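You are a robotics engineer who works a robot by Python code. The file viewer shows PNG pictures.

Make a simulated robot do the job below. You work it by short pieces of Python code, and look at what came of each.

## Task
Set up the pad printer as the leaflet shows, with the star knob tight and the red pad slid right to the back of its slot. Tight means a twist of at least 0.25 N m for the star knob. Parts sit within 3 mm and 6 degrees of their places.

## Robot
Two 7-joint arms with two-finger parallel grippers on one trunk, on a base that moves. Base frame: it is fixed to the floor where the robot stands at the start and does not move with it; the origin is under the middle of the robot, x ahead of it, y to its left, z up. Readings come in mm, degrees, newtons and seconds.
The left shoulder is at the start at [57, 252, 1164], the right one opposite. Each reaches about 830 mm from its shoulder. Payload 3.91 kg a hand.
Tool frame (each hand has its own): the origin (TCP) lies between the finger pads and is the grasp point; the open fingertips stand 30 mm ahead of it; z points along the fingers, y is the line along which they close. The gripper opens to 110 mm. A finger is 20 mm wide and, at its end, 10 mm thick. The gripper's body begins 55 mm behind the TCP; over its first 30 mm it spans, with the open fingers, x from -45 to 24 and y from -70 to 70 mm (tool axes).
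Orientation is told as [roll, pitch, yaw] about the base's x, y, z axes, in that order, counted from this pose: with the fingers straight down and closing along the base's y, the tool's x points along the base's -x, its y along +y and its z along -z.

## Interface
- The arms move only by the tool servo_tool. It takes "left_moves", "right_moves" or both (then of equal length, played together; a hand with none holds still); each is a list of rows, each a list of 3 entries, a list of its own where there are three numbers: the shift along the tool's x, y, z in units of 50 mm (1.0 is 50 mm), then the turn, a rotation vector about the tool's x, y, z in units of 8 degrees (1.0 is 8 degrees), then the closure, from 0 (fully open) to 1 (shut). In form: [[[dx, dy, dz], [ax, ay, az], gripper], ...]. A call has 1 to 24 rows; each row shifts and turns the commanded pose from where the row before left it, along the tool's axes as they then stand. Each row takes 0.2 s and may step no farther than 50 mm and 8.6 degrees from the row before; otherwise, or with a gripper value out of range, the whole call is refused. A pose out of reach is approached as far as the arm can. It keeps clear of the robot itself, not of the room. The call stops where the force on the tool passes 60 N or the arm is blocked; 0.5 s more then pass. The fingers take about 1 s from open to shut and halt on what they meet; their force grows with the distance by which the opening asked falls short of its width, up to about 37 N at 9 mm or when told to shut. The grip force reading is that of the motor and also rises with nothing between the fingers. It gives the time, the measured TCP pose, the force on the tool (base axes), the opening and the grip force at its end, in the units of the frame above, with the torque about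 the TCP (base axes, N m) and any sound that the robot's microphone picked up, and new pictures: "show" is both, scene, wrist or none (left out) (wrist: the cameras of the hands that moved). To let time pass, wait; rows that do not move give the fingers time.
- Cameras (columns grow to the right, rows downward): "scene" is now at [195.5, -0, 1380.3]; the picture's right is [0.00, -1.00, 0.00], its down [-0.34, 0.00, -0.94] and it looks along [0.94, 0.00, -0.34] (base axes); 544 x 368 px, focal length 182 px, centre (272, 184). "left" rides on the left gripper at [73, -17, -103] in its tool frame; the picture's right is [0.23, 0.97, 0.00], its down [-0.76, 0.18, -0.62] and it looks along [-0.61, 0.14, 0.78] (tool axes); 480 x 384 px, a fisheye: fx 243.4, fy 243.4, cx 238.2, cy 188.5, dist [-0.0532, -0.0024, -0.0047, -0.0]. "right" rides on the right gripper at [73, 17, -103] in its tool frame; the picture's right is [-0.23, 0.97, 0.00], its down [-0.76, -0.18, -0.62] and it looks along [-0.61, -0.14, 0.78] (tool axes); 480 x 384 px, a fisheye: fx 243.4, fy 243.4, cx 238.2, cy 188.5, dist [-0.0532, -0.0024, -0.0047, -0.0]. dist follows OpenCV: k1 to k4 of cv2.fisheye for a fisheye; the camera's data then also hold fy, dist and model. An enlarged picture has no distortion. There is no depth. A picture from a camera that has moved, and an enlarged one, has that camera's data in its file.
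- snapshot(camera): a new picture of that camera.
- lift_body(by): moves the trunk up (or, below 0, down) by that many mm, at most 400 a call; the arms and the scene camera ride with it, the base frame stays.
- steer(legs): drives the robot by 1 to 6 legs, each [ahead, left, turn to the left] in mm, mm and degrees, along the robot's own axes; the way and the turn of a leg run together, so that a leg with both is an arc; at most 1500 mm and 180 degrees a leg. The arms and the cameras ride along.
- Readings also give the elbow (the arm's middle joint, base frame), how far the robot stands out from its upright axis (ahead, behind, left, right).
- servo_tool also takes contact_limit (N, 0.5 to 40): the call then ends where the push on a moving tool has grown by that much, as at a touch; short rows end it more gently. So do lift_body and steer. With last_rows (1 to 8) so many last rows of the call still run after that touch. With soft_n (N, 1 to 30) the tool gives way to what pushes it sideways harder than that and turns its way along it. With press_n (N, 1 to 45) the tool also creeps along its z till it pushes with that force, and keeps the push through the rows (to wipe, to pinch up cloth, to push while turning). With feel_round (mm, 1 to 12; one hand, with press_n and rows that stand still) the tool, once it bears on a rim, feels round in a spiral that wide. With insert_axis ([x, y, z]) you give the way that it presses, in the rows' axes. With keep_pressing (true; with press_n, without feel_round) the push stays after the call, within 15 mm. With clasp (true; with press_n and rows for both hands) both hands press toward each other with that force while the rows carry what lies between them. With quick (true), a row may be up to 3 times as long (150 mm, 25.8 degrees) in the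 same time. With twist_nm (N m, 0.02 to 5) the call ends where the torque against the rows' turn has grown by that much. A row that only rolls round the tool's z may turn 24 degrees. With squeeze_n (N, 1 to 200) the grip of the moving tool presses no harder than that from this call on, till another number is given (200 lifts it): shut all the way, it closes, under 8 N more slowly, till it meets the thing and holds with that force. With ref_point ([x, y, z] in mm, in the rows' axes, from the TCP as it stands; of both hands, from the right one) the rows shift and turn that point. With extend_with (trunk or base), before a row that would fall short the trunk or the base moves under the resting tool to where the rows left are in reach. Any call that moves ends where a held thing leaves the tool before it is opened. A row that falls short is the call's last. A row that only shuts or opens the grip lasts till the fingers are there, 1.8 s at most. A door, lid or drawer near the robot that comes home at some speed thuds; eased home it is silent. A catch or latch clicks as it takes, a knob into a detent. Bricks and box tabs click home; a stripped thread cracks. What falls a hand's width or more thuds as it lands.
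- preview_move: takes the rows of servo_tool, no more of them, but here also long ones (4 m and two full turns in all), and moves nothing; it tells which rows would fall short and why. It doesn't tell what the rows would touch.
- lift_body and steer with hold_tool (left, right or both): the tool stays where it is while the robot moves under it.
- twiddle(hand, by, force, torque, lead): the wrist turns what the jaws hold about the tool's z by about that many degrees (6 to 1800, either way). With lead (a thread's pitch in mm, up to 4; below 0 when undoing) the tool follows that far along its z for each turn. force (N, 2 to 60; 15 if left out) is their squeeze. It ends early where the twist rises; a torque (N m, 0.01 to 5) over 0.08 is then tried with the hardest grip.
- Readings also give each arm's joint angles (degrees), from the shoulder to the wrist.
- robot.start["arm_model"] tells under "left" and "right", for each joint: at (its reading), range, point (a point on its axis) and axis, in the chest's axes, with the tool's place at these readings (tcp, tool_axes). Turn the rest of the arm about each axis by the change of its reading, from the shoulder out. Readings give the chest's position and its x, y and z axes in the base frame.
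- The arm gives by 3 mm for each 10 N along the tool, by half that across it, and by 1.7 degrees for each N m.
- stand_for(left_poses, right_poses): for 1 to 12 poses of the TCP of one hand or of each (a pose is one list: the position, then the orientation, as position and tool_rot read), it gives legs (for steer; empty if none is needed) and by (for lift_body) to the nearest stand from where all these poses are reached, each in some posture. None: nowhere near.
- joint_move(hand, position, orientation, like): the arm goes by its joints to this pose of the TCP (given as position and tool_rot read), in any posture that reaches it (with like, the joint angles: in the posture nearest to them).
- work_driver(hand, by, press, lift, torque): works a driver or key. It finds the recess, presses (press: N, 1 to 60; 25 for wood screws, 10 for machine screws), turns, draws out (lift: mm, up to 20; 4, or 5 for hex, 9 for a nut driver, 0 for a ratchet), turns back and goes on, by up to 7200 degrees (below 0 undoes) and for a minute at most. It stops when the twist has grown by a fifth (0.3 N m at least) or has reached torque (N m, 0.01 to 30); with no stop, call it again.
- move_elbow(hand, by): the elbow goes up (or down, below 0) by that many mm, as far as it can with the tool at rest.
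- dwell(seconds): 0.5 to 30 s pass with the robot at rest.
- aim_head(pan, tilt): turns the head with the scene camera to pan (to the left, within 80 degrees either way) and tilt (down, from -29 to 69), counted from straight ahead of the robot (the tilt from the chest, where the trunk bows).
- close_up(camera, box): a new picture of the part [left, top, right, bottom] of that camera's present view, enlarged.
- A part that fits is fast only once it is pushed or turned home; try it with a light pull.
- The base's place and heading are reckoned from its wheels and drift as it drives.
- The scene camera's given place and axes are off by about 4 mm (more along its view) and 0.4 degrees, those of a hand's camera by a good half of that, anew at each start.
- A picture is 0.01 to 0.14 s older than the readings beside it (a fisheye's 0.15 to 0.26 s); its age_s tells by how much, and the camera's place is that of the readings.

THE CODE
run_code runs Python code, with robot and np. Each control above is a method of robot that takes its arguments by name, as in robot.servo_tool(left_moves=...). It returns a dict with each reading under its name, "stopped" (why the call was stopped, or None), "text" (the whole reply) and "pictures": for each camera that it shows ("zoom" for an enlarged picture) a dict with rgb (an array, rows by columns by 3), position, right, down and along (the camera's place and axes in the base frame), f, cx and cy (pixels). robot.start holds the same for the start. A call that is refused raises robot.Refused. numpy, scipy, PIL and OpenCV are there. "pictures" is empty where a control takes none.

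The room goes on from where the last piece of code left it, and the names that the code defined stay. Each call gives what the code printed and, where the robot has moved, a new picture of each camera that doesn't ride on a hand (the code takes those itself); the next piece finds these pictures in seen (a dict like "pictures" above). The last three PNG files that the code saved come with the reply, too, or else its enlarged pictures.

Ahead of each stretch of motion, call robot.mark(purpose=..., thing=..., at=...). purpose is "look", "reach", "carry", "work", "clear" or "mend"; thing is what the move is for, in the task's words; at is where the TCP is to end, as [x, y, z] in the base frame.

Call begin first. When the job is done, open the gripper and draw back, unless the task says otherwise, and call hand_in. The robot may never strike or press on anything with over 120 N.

Request:
begin()

```text
The code runs in /workdir/runs/start0.
t: 0.0
left_position: [442.5, 156.7, 1289.0]
left_tool_rot: [-0.2, -0.1, 0.1]
left_contact_force: [0.9, 1.5, -0.3]
left_torque: [0.01, 0.01, 0.01]
left_gripper_width: 110.1
left_gripper_force: 0.1
left_joint angles: [147.5, 30.0, -81.3, 86.6, -60.0, 115.2, -114.2]
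left_elbow: [305.8, 393.4, 1333.6]
right_position: [331.8, -152.8, 1349.9]
right_tool_rot: [0.0, -0.1, 0.0]
right_contact_force: [-0.2, -0.1, 0.2]
right_torque: [0.02, -0.03, 0.0]
right_gripper_width: 110.1
right_gripper_force: 0.0
right_joint angles: [162.9, 33.0, -83.3, 95.2, -42.0, 115.2, -103.9]
right_elbow: [251.5, -409.7, 1387.9]
trunk travel left (down, up): [-425.0, 89.0]
robot x, y, heading: [0.2, -1.7, 0.1]
stands out: [492.0, 280.0, 465.0, 477.0]
chest position: [38.7, -0.6, 1171.5]
chest axes: [[0.913, 0.0, -0.4079], [0.0, 1.0, 0.0], [0.4079, 0.0, 0.913]]
head pan, tilt: [0.0, 20.1]
at 0 s; pictures: scene
```

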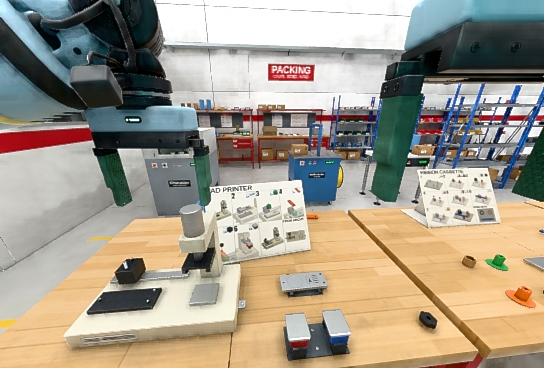

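```python
from PIL import Image
import os
print(robot.start.keys())
print(robot.start['arm_model'])
def save(p,name,scale=1):
    im=Image.fromarray(p['rgb'])
    if scale!=1: im=im.resize((int(im.width*scale),int(im.height*scale)),Image.LANCZOS)
    im.save(name)
r=robot.close_up(camera='scene',box=[195,170,325,270]); z=r['pictures']['zoom']; print(z['rgb'].shape,{k:v for k,v in z.items() if k!='rgb'}); save(z,'a.png')
r=robot.close_up(camera='scene',box=[55,195,255,355]); z=r['pictures']['zoom']; save(z,'b.png')
r=robot.close_up(camera='scene',box=[260,255,450,368]); z=r['pictures']['zoom']; save(z,'c.png')
```

```text
dict_keys(['stopped', 'text', 't', 'left_position', 'left_tool_rot', 'left_contact_force', 'left_torque', 'left_gripper_width', 'left_gripper_force', 'left_joint angles', 'left_elbow', 'right_position', 'right_tool_rot', 'right_contact_force', 'right_torque', 'right_gripper_width', 'right_gripper_force', 'right_joint angles', 'right_elbow', 'trunk travel left (down, up)', 'robot x, y, heading', 'stands out', 'chest position', 'chest axes', 'head pan, tilt', 'pictures', 'arm_model'])
{'left': {'at': [147.5, 30.02, -81.33, 86.57, -59.99, 115.16, -114.21], 'range': [[-66.0, 170.0], [-23.0, 147.0], [-147.0, 147.0], [2.0, 144.0], [-164.0, 164.0], [-115.0, 115.0], [-172.0, 172.0]], 'point': [[20.0, 182.0, 0.0], [20.0, 252.0, 0.0], [66.4, 302.0, 72.9], [179.0, 392.8, 258.0], [209.0, 328.3, 332.1], [243.7, 156.1, 445.1], [266.2, 156.0, 394.9]], 'axis': [[0.0, -1.0, 0.0], [-0.8434, 0.0, 0.5373], [-0.4652, -0.5004, -0.7302], [0.8743, -0.1305, -0.4675], [-0.1662, 0.8244, -0.541], [0.8322, 0.4116, 0.3716], [-0.4082, 0.0011, 0.9129]], 'slides': [False, False, False, False, False, False, False], 'tcp': [321.3, 155.9, 271.7], 'tool_axes': [[-0.9129, -0.0017, -0.4082],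 [-0.0011, 1.0, -0.0017], [0.4082, -0.0011, -0.9129]]}, 'right': {'at': [162.91, 33.01, -83.26, 95.21, -42.0, 115.16, -103.86], 'range': [[-66.0, 170.0], [-23.0, 147.0], [-147.0, 147.0], [2.0, 144.0], [-164.0, 164.0], [-115.0, 115.0], [-172.0, 172.0]], 'point': [[20.0, -182.0, 0.0], [20.0, -252.0, 0.0], [44.6, -306.4, 80.0], [103.4, -408.3, 283.3], [113.3, -335.9, 355.6], [118.4, -152.4, 455.2], [140.8, -152.4, 404.9]], 'axis': [[0.0, -1.0, 0.0], [0.9558, 0.0, -0.2939], [0.2465, -0.5448, 0.8015], [-0.968, -0.0984, 0.2308], [0.0243, 0.8788, 0.4766], [-0.8865, 0.2393, -0.3961], [0.408, 0.0, -0.913]], 'slides': [False, False, False, False, False, False, False], 'tcp': [195.9, -152.4, 281.7], 'tool_axes': [[-0.913, -0.0002, -0.408], [-0.0002, 1.0, -0.0001], [0.408, 0.0, -0.913]]}}
(368, 544, 3) {'position': array([ 195.5,   -0. , 1380.3]), 'right': array([ 0., -1.,  0.]), 'down': array([-0.3437,  0.    , -0.9391]), 'along': array([ 0.9391,  0.    , -0.3437]), 'f': 670.9, 'cx': 316.2, 'cy': 51.5, 'age_s': 0.025}
at 0 s; pictures: a.png, b.png, c.png
```

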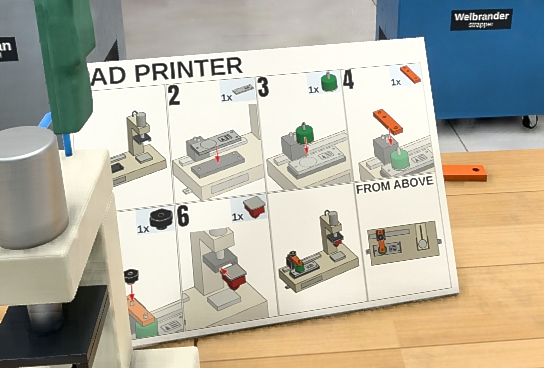

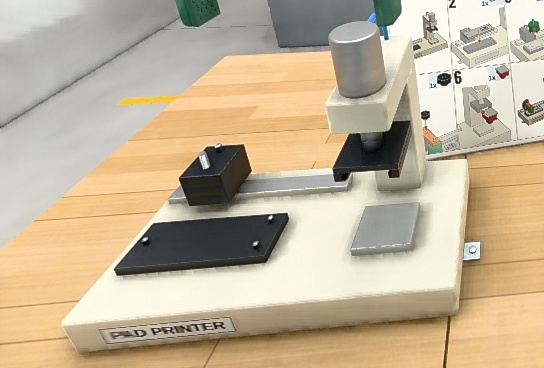

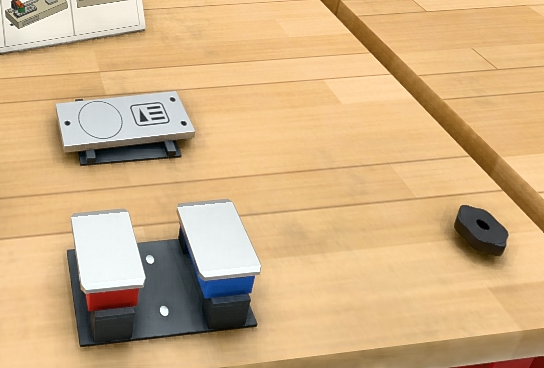

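```python
def zoom(cam,box,name=None,scale=1):
    r=robot.close_up(camera=cam,box=box); z=r['pictures']['zoom']
    if name: save(z,name,scale)
    return z
zoom('scene',[205,185,265,225],'a.png',2)
zoom('scene',[255,180,315,220],'b.png',2)
zoom('scene',[210,218,270,262],'c.png',2)
```

```text
at 0 s; pictures: a.png, b.png, c.png
```

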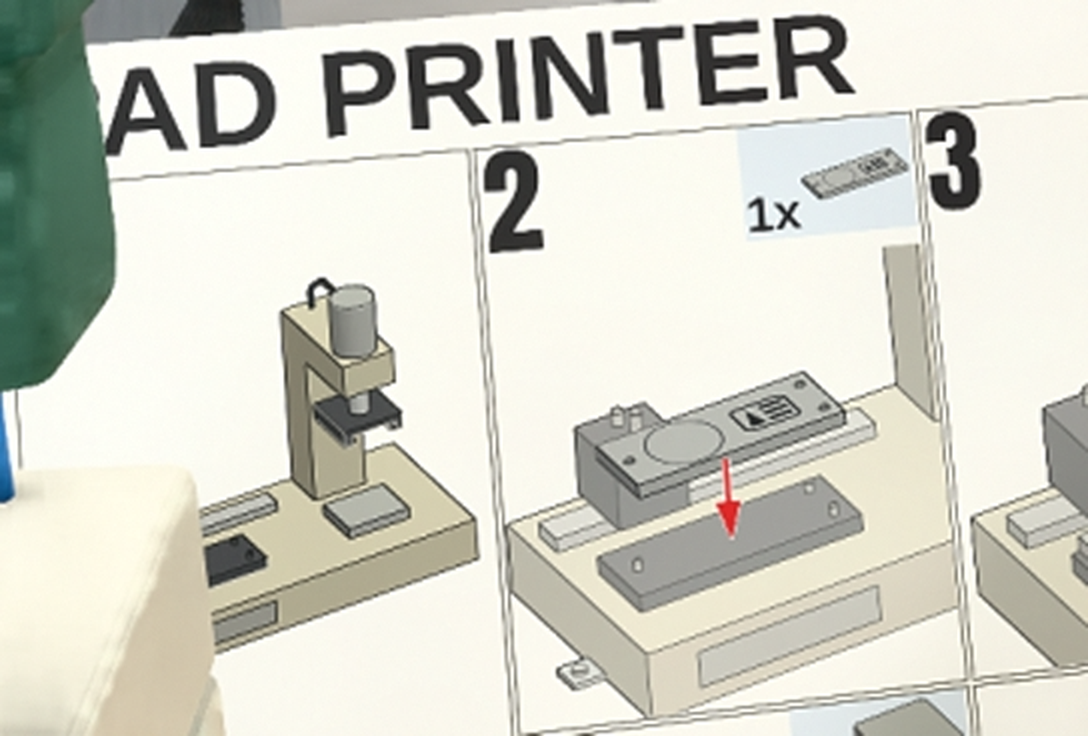

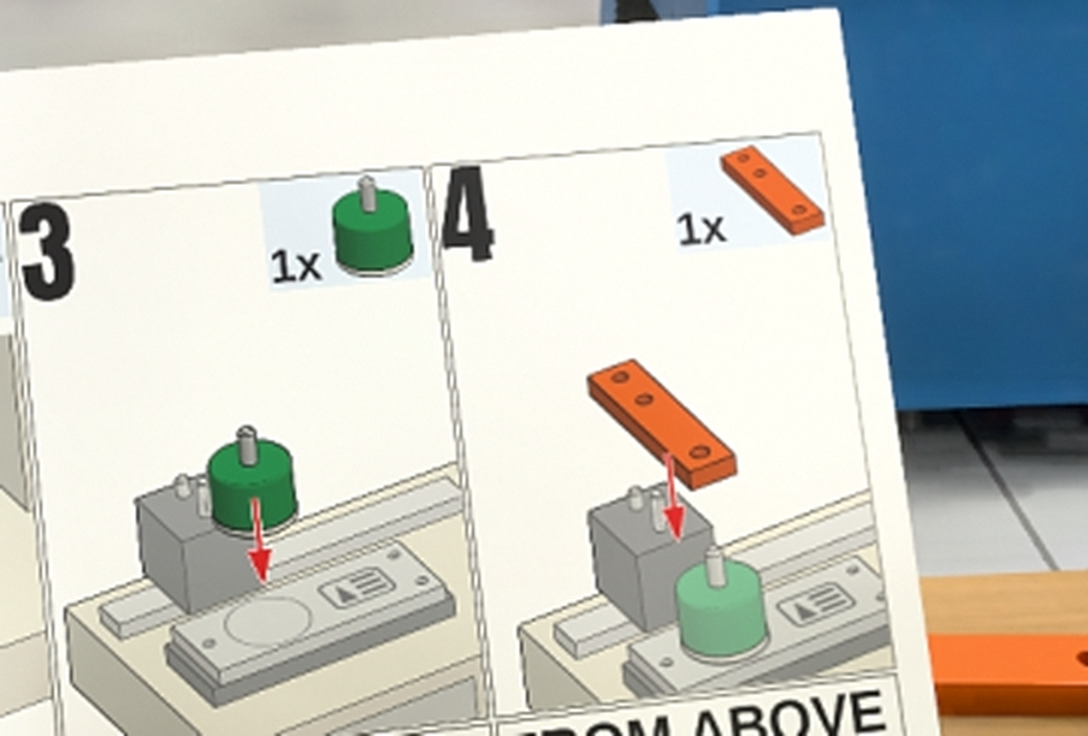

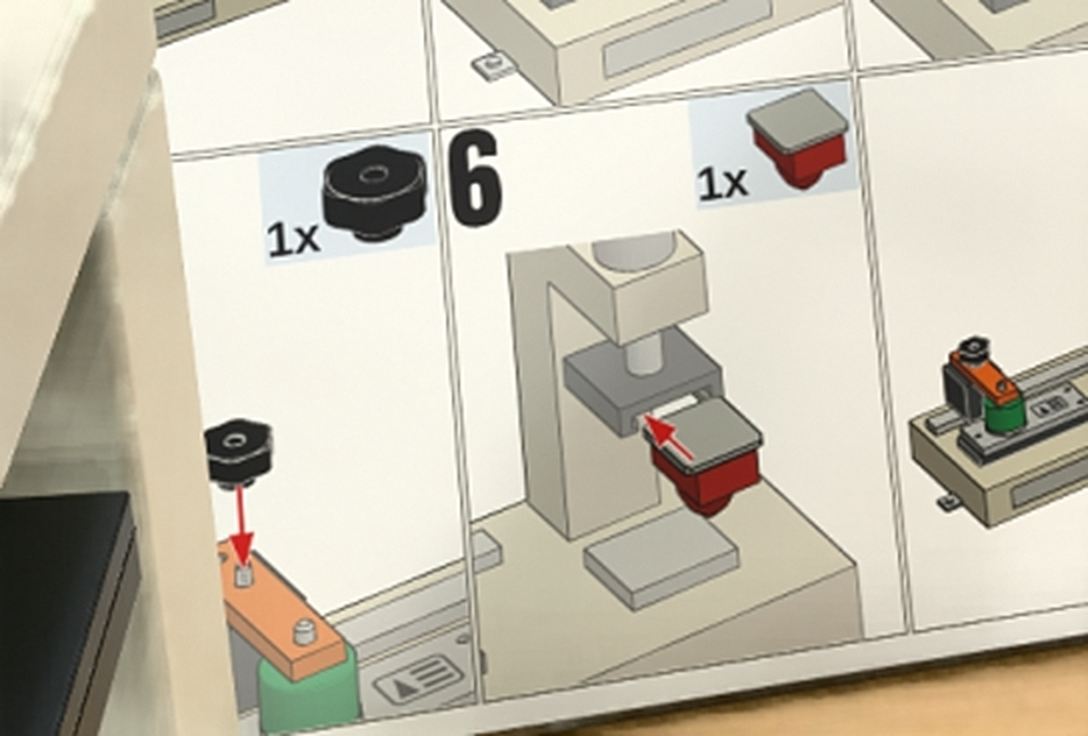

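```python
zoom('scene',[255,214,315,256],'a.png',2)
r=robot.snapshot(camera='left'); pl=r['pictures']['left']; save(pl,'b.png',2); print({k:v for k,v in pl.items() if k!='rgb'})
r=robot.snapshot(camera='right'); pr=r['pictures']['right']; save(pr,'c.png',2); print({k:v for k,v in pr.items() if k!='rgb'})
```

```text
{'position': array([ 369.8,  138.7, 1392.7]), 'right': array([-0.2279,  0.9737, -0.0013]), 'down': array([0.7608, 0.179 , 0.6239]), 'along': array([ 0.6076,  0.1411, -0.7815]), 'f': 243.4, 'cx': 238.2, 'cy': 188.5, 'fy': 243.4, 'dist': array([-0.0532, -0.0024, -0.0047, -0.    ]), 'model': 'fisheye', 'age_s': 0.217}
{'position': array([ 258.6, -135.8, 1453. ]), 'right': array([ 2.276e-01,  9.738e-01, -3.000e-04]), 'down': array([ 0.7616, -0.1778,  0.6232]), 'along': array([ 0.6067, -0.142 , -0.7821]), 'f': 243.4, 'cx': 238.2, 'cy': 188.5, 'fy': 243.4, 'dist': array([-0.0532, -0.0024, -0.0047, -0.    ]), 'model': 'fisheye', 'age_s': 0.168}
at 0 s; pictures: a.png, b.png, c.png
```

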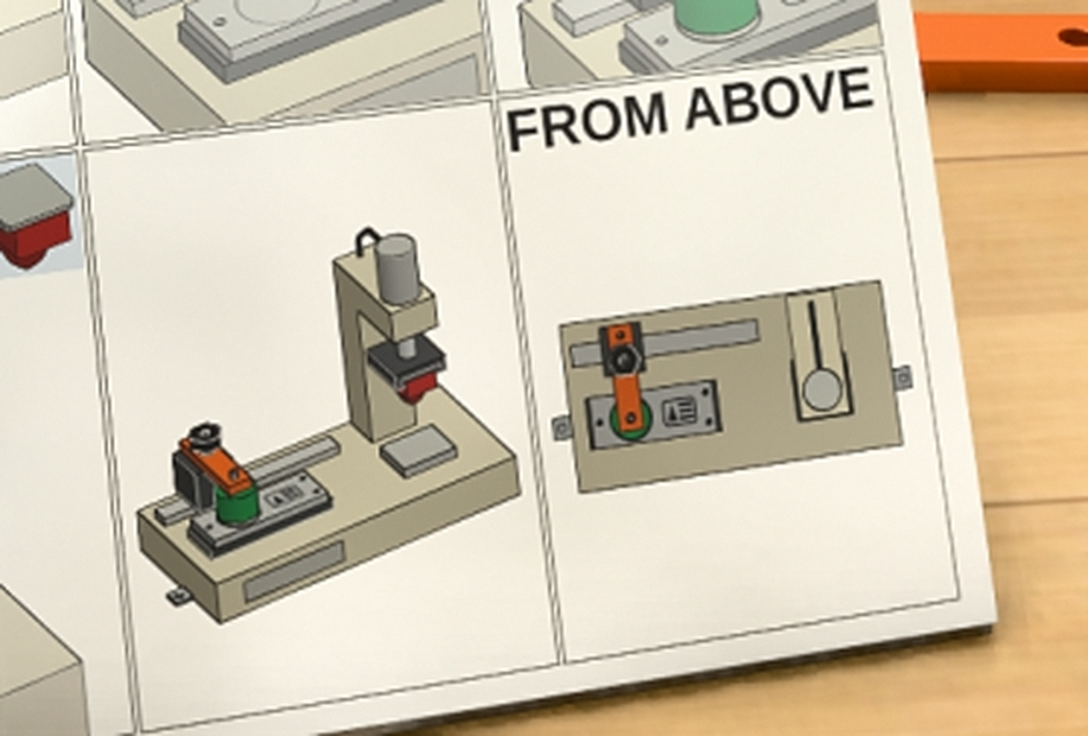

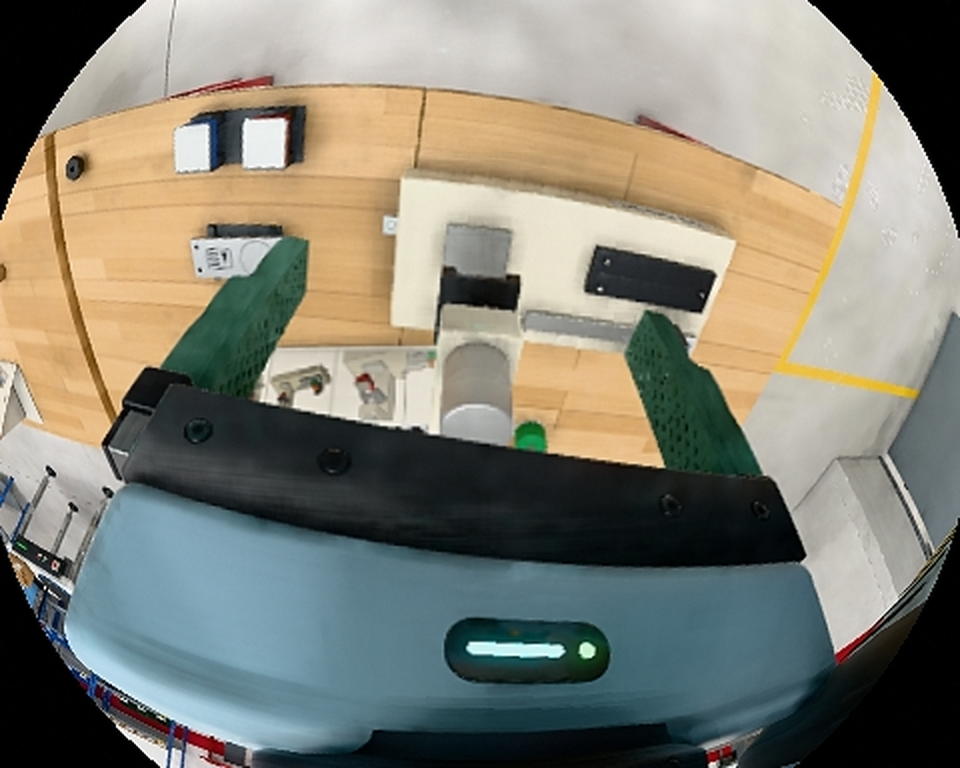

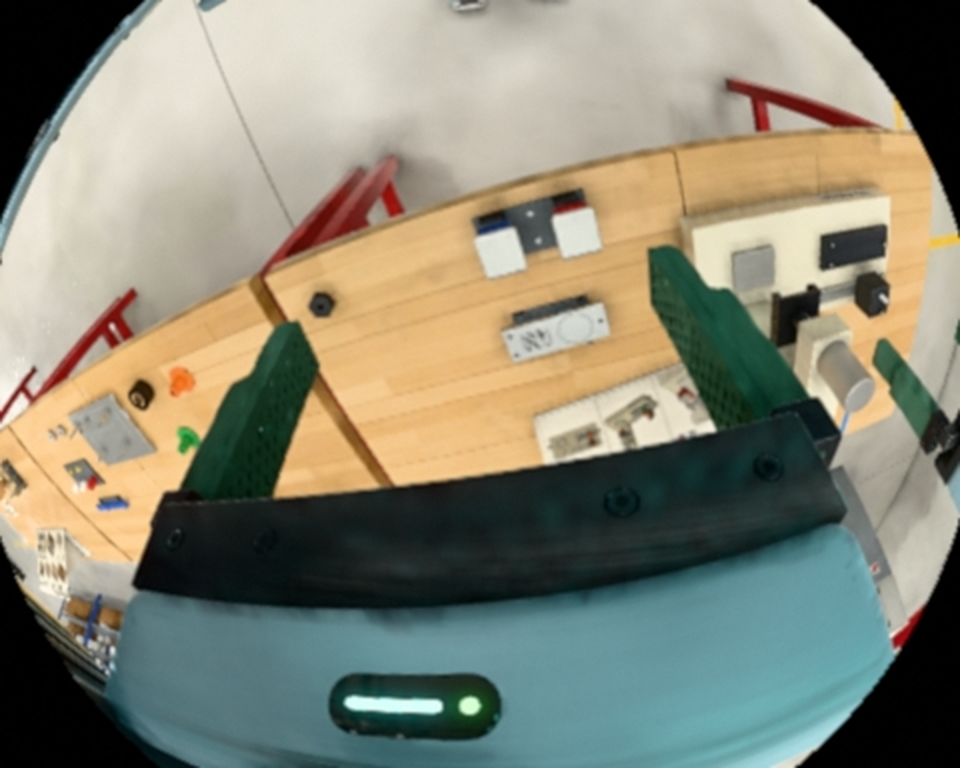

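```python
import cv2
from scipy.spatial.transform import Rotation as Rot
from scipy.optimize import least_squares
np.set_printoptions(precision=2,suppress=True,linewidth=150)
def ray(p,u,v):
    if p.get('model')=='fisheye':
        K=np.array([[p['f'],0,p['cx']],[0,p['fy'],p['cy']],[0,0,1.]])
        xd=(u-p['cx'])/p['f']; yd=(v-p['cy'])/p['fy']; td=np.hypot(xd,yd); k=p['dist']; t=td
        for _ in range(30):
            t=t-(t*(1+k[0]*t**2+k[1]*t**4+k[2]*t**6+k[3]*t**8)-td)/(1+3*k[0]*t**2+5*k[1]*t**4+7*k[2]*t**6+9*k[3]*t**8)
        s=np.sin(t)/max(td,1e-9); d=np.array([xd*s,yd*s,np.cos(t)])
    else:
        d=np.array([(u-p['cx'])/p['f'],(v-p['cy'])/p['f'],1.])
    w=d[0]*np.array(p['right'])+d[1]*np.array(p['down'])+d[2]*np.array(p['along'])
    return np.array(p['position'],float),w/np.linalg.norm(w)
def proj(p,X):
    d=np.asarray(X,float)-np.array(p['position']); c=np.array([d@p['right'],d@p['down'],d@p['along']])
    if p.get('model')=='fisheye':
        r=np.hypot(c[0],c[1]); t=np.arctan2(r,c[2]); k=p['dist']; td=t*(1+k[0]*t**2+k[1]*t**4+k[2]*t**6+k[3]*t**8)
        return np.array([p['cx']+p['f']*td*c[0]/r,p['cy']+p['fy']*td*c[1]/r])
    return np.array([p['cx']+p['f']*c[0]/c[2],p['cy']+p['f']*c[1]/c[2]])
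def onz(p,u,v,z):
    o,d=ray(p,u,v); return o+d*(z-o[2])/d[2]
def tri(*obs):
    A=np.zeros((3,3));b=np.zeros(3);R=[]
    for p,u,v in obs:
        o,d=ray(p,u,v); M=np.eye(3)-np.outer(d,d); A+=M;b+=M@o;R.append((o,M))
    X=np.linalg.solve(A,b); return X,[round(float(np.linalg.norm(M@(X-o))),1) for o,M in R]
S0=robot.start['pictures']['scene']
L1=zoom('left',[180,70,390,200],'a.png',2)
L2=zoom('left',[20,40,180,160],'b.png',2)
R1=zoom('right',[220,80,330,190],'c.png',2)
for z in (L1,L2,R1): print(z['rgb'].shape,{k:v for k,v in z.items() if k!='rgb'})
```

```text
(480, 480, 3) {'position': array([ 369.8,  138.7, 1392.7]), 'right': array([-0.23,  0.97, -0.  ]), 'down': array([0.76, 0.18, 0.62]), 'along': array([ 0.61,  0.14, -0.78]), 'f': 428.1, 'cx': 116.1, 'cy': 369.8, 'age_s': 0.217}
(480, 480, 3) {'position': array([ 369.8,  138.7, 1392.7]), 'right': array([-0.23,  0.97, -0.  ]), 'down': array([0.76, 0.18, 0.62]), 'along': array([ 0.61,  0.14, -0.78]), 'f': 237.2, 'cx': 508.4, 'cy': 508.4, 'age_s': 0.217}
(480, 480, 3) {'position': array([ 258.6, -135.8, 1453. ]), 'right': array([ 0.23,  0.97, -0.  ]), 'down': array([ 0.76, -0.18,  0.62]), 'along': array([ 0.61, -0.14, -0.78]), 'f': 917.0, 'cx': 76.5, 'cy': 474.0, 'age_s': 0.168}
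at 0 s; pictures: a.png, b.png, c.png
```

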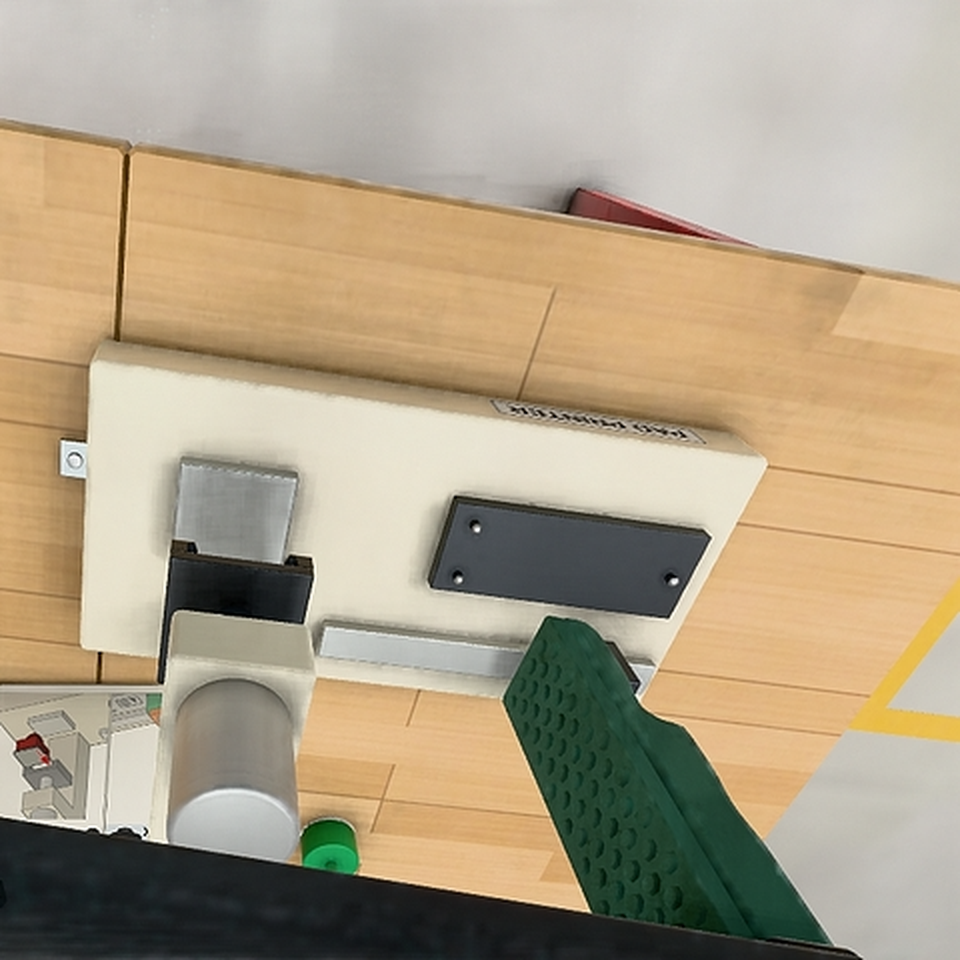

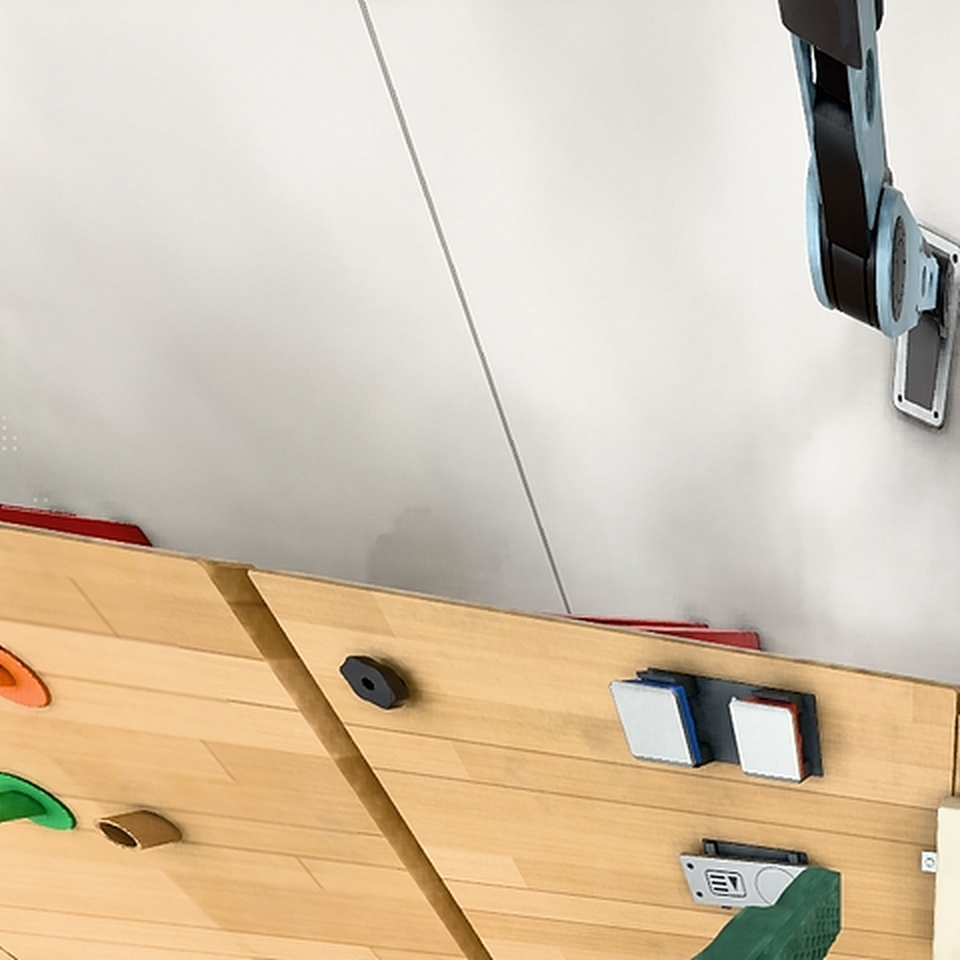

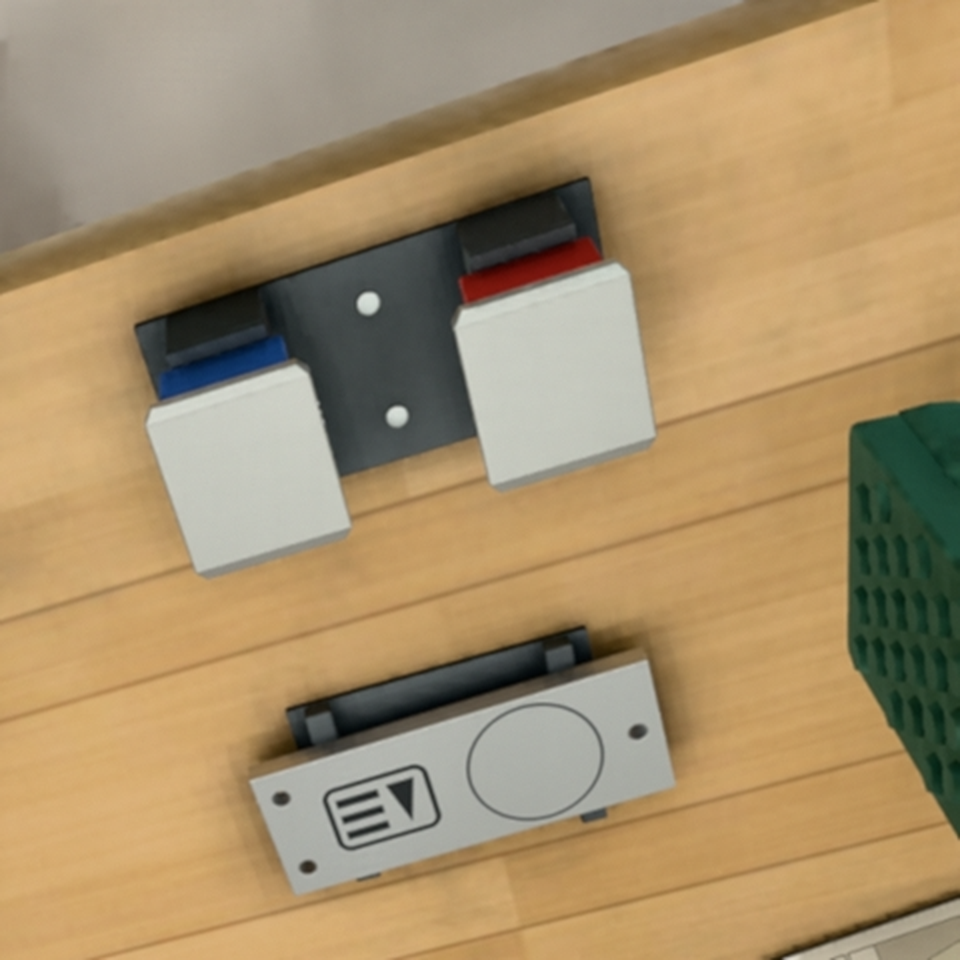

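```python
S1=zoom('scene',[80,252,176,317],'a.png',2)
S2=zoom('scene',[262,258,352,319],'b.png',2)
S3=zoom('scene',[155,235,250,310],'c.png',2)
```

```text
at 0 s; pictures: a.png, b.png, c.png
```

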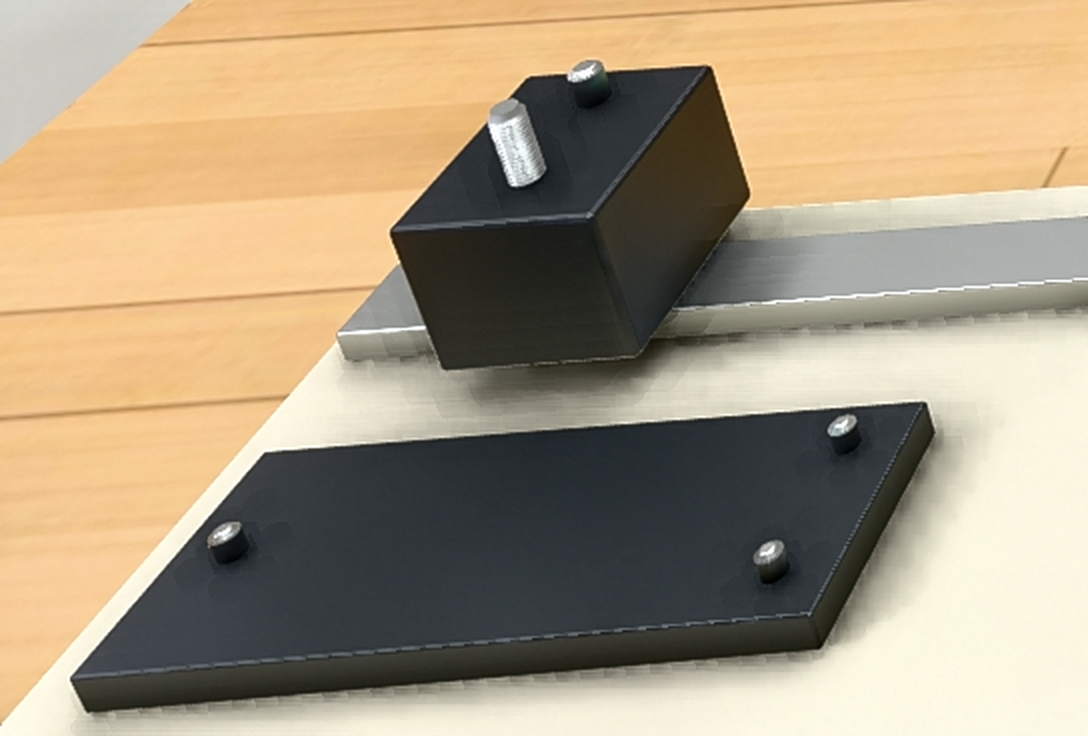

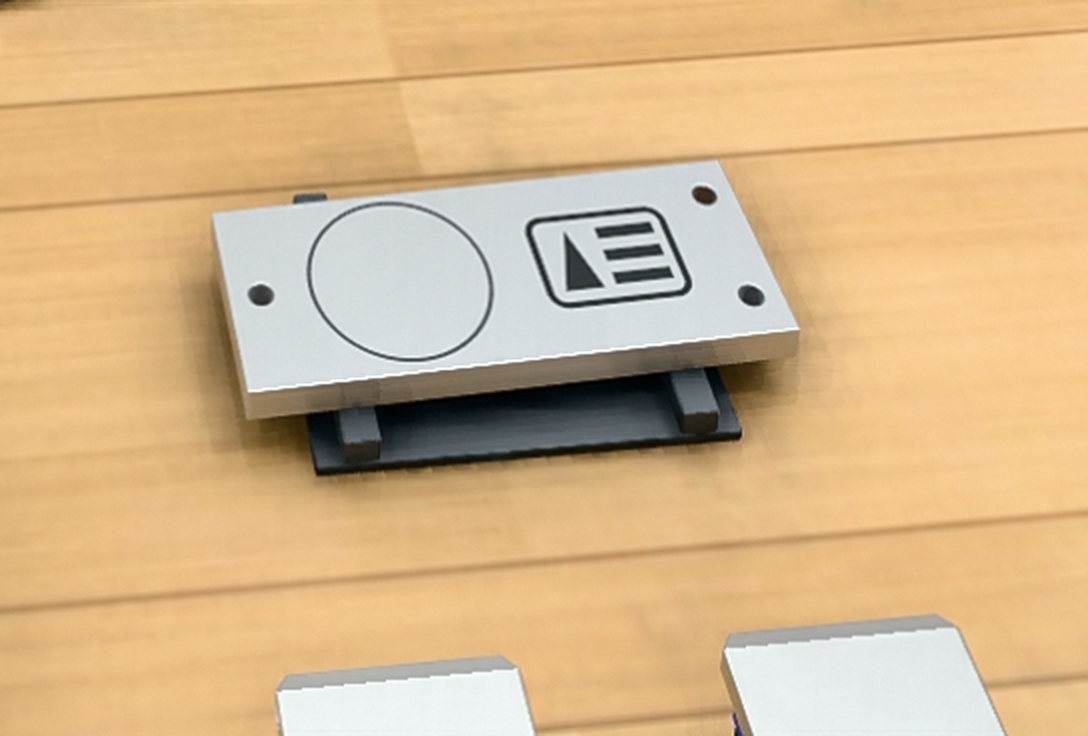

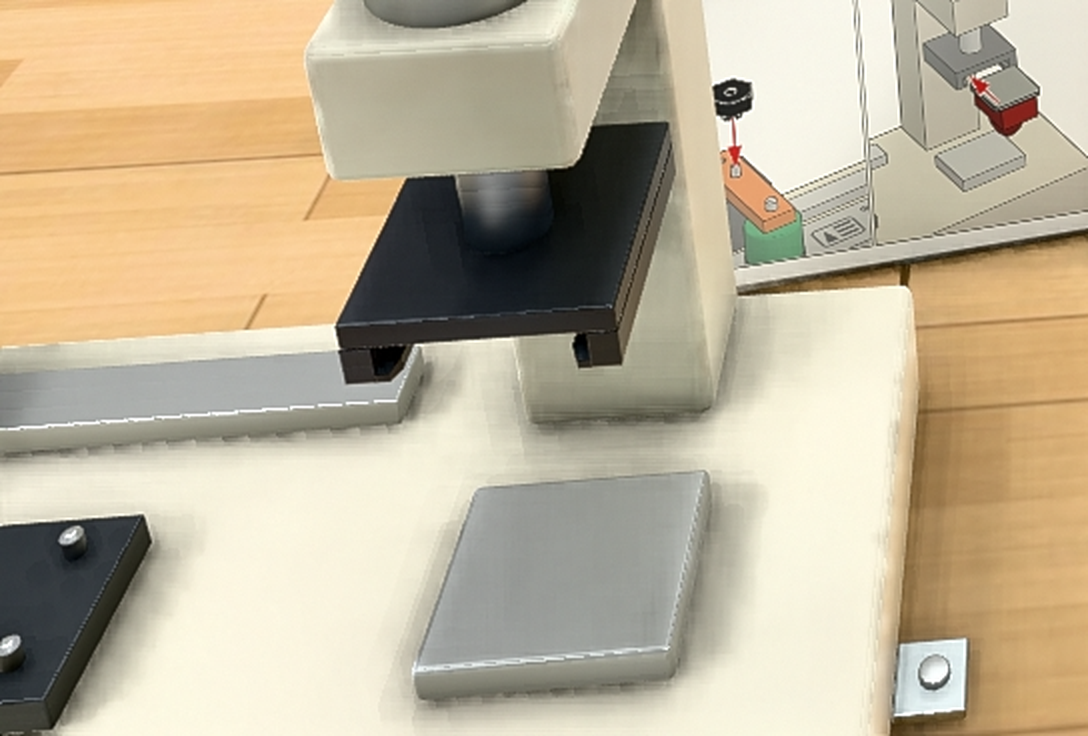

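```python
S4=zoom('scene',[272,302,368,367],'a.png',2)
S5=zoom('scene',[400,298,460,340],'b.png',2)
R2=zoom('right',[340,85,460,215],'c.png',2)
```

```text
at 0 s; pictures: a.png, b.png, c.png
```

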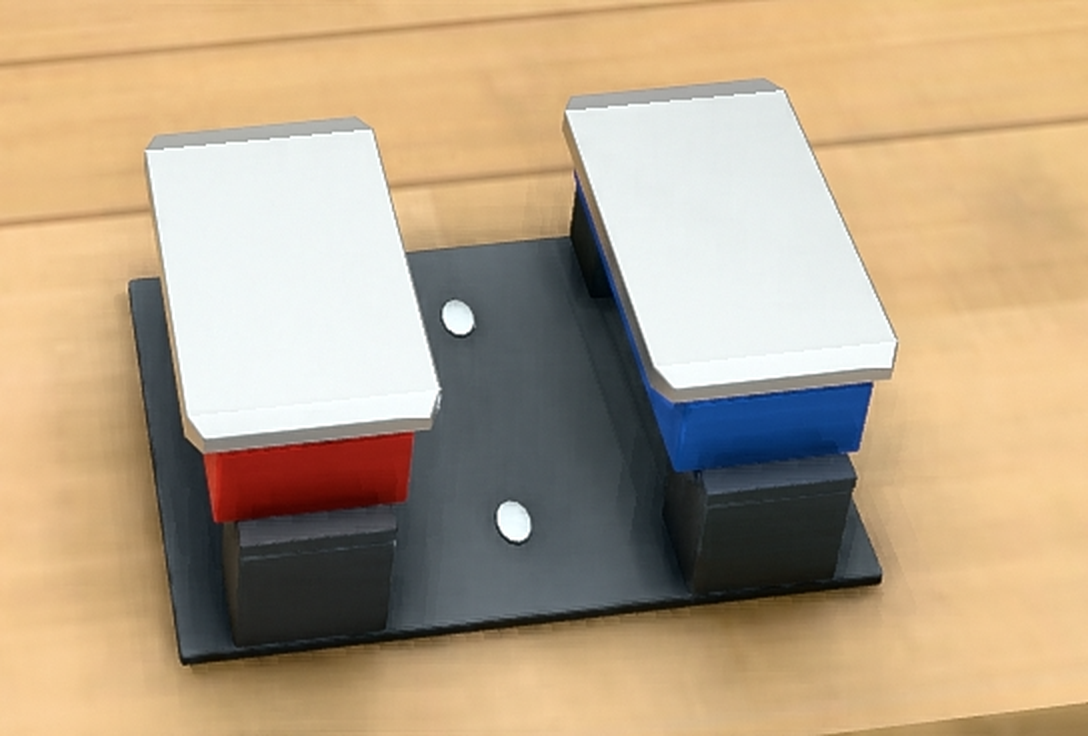

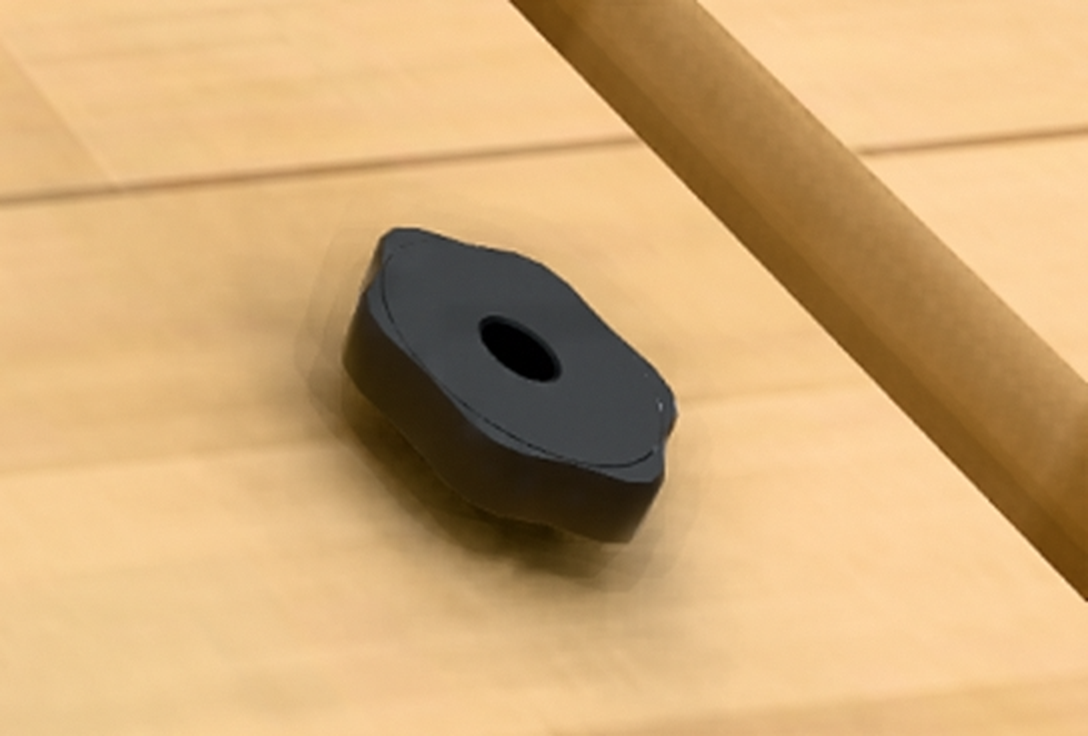

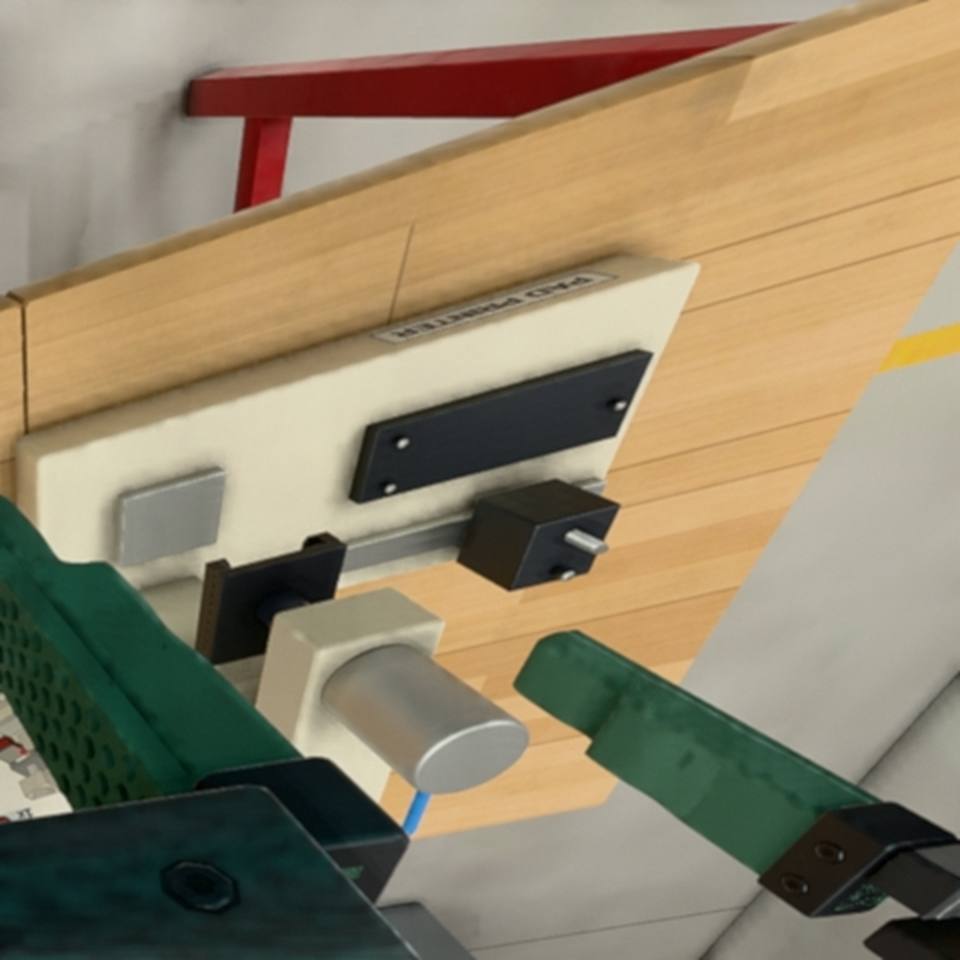

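```python
def o(p,u,v,s=2): return (p,u/s,v/s)
P={}
def T(name,*obs):
    X,e=tri(*obs); P[name]=X; print(name,X,e)
T('pinL',o(S1,225,533),o(L1,673,581),o(R2,620,405))
T('pinRF',o(S1,769,551),o(L1,476,527),o(R2,403,442))
T('pinRB',o(S1,842,425),o(L1,458,578),o(R2,391,488))
T('bedFL',o(S1,72,679),o(L1,711,537),o(R2,652,353))
T('bedFR',o(S1,811,614),o(L1,456,502),o(R2,380,428))
T('bedBR',o(S1,925,402),o(L1,432,587),o(R2,360,502))
T('bedBL',o(S1,265,453),o(L1,668,618))
T('stud',o(S1,506,109),o(R2,603,548))
T('bpin',o(S1,586,70),o(R2,569,575))
T('blkFR',o(S1,592,217),o(R2,541,524))
T('blkFL',o(S1,392,231),o(R2,619,504))
T('blkBR',o(S1,709,67),o(R2,512,589))
T('holeL',o(S2,261,294),o(R1,637,732))
T('holeRF',o(S2,751,295),o(R1,281,798),o(L2,690,866))
T('holeRB',o(S2,704,195),o(R1,308,866),o(L2,699,894))
T('plFL',o(S2,247,392),o(R1,648,659))
T('plFR',o(S2,799,329),o(R1,250,779),o(L2,680,854))
T('plBR',o(S2,718,161),o(R1,297,894),o(L2,693,903))
T('plBL',o(S2,212,213),o(R1,676,785))
T('knob',o(S5,520,348),o(L2,368,684))
T('scr1',o(S4,514,521),o(R1,368,303))
T('scr2',o(S4,457,317),o(R1,397,416))
T('padFL',o(S4,186,415),o(R1,631,279))
T('padFR',o(S4,440,387),o(R1,454,327))
T('padBL',o(S4,146,151),o(R1,655,436))
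T('padBR',o(S4,374,129),o(R1,490,484))
T('slotFLtop',o(S3,336,326),o(L1,313,567),o(R2,346,545))
T('slotFRtop',o(S3,613,307),o(L1,171,555),o(R2,224,574))
T('anvFL',o(S3,415,668),o(L1,298,472),o(R2,224,472))
T('anvFR',o(S3,672,647),o(L1,181,461),o(R2,123,497))
T('tab',o(S3,934,671),o(L1,75,461))
```

```text
pinL [554.12 463.12 919.  ] [3.6, 2.5, 2.7]
pinRF [548.43 329.59 919.86] [3.3, 2.0, 2.3]
pinRB [581.99 332.22 920.59] [3.7, 2.3, 2.9]
bedFL [525.43 475.22 910.47] [3.6, 2.4, 2.9]
bedFR [537.46 314.24 914.68] [3.4, 2.5, 1.7]
bedBR [595.37 321.82 911.58] [2.8, 1.8, 1.9]
bedBL [580.53 479.75 910.69] [3.0, 3.0]
stud [639.31 452.76 964.73] [0.7, 0.7]
bpin [668.95 456.14 951.12] [0.8, 0.8]
blkFR [623.32 423.74 944.14] [1.5, 1.5]
blkFL [625.31 480.67 936.16] [0.5, 0.5]
blkBR [679.44 429.9  942.74] [0.8, 0.8]
holeL [666.35 -39.67 848.76] [0.2, 0.2]
holeRF [ 652.32 -176.11  865.36] [2.8, 2.0, 1.5]
holeRB [ 685.5  -171.51  866.42] [3.0, 2.2, 1.6]
plFL [633.83 -33.86 850.47] [0.1, 0.1]
plFR [ 641.66 -186.01  864.18] [2.3, 2.2, 1.7]
plBR [ 696.86 -178.36  868.53] [3.4, 1.8, 1.8]
plBL [693.34 -26.7  850.19] [0.1, 0.1]
knob [ 534.55 -424.25  871.09] [0.7, 0.7]
scr1 [ 484.47 -114.29  834.69] [0.2, 0.2]
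scr2 [ 526.49 -110.49  833.53] [0.2, 0.2]
padFL [473.67 -38.09 891.8 ] [0.8, 0.8]
padFR [475.82 -91.79 895.08] [0.3, 0.3]
padBL [526.1  -33.71 892.51] [0.0, 0.0]
padBR [529.52 -87.06 894.67] [0.1, 0.1]
slotFLtop [ 541.82  217.14 1037.17] [3.1, 2.5, 4.2]
slotFRtop [ 550.29  152.69 1034.52] [2.2, 1.3, 2.0]
anvFL [544.72 218.03 914.32] [3.0, 2.4, 3.9]
anvFR [553.34 151.82 909.93] [2.2, 1.1, 1.4]
tab [587.46  87.91 856.22] [1.9, 1.9]
at 0 s; pictures: none, as the robot has not moved
```

```python
S6=zoom('scene',[280,195,370,256],'a.png',2)
L3=zoom('left',[235,180,300,240],'b.png',2)
R3=zoom('right',[255,165,375,245],'c.png',2)
```

```text
at 0 s; pictures: a.png, b.png, c.png
```

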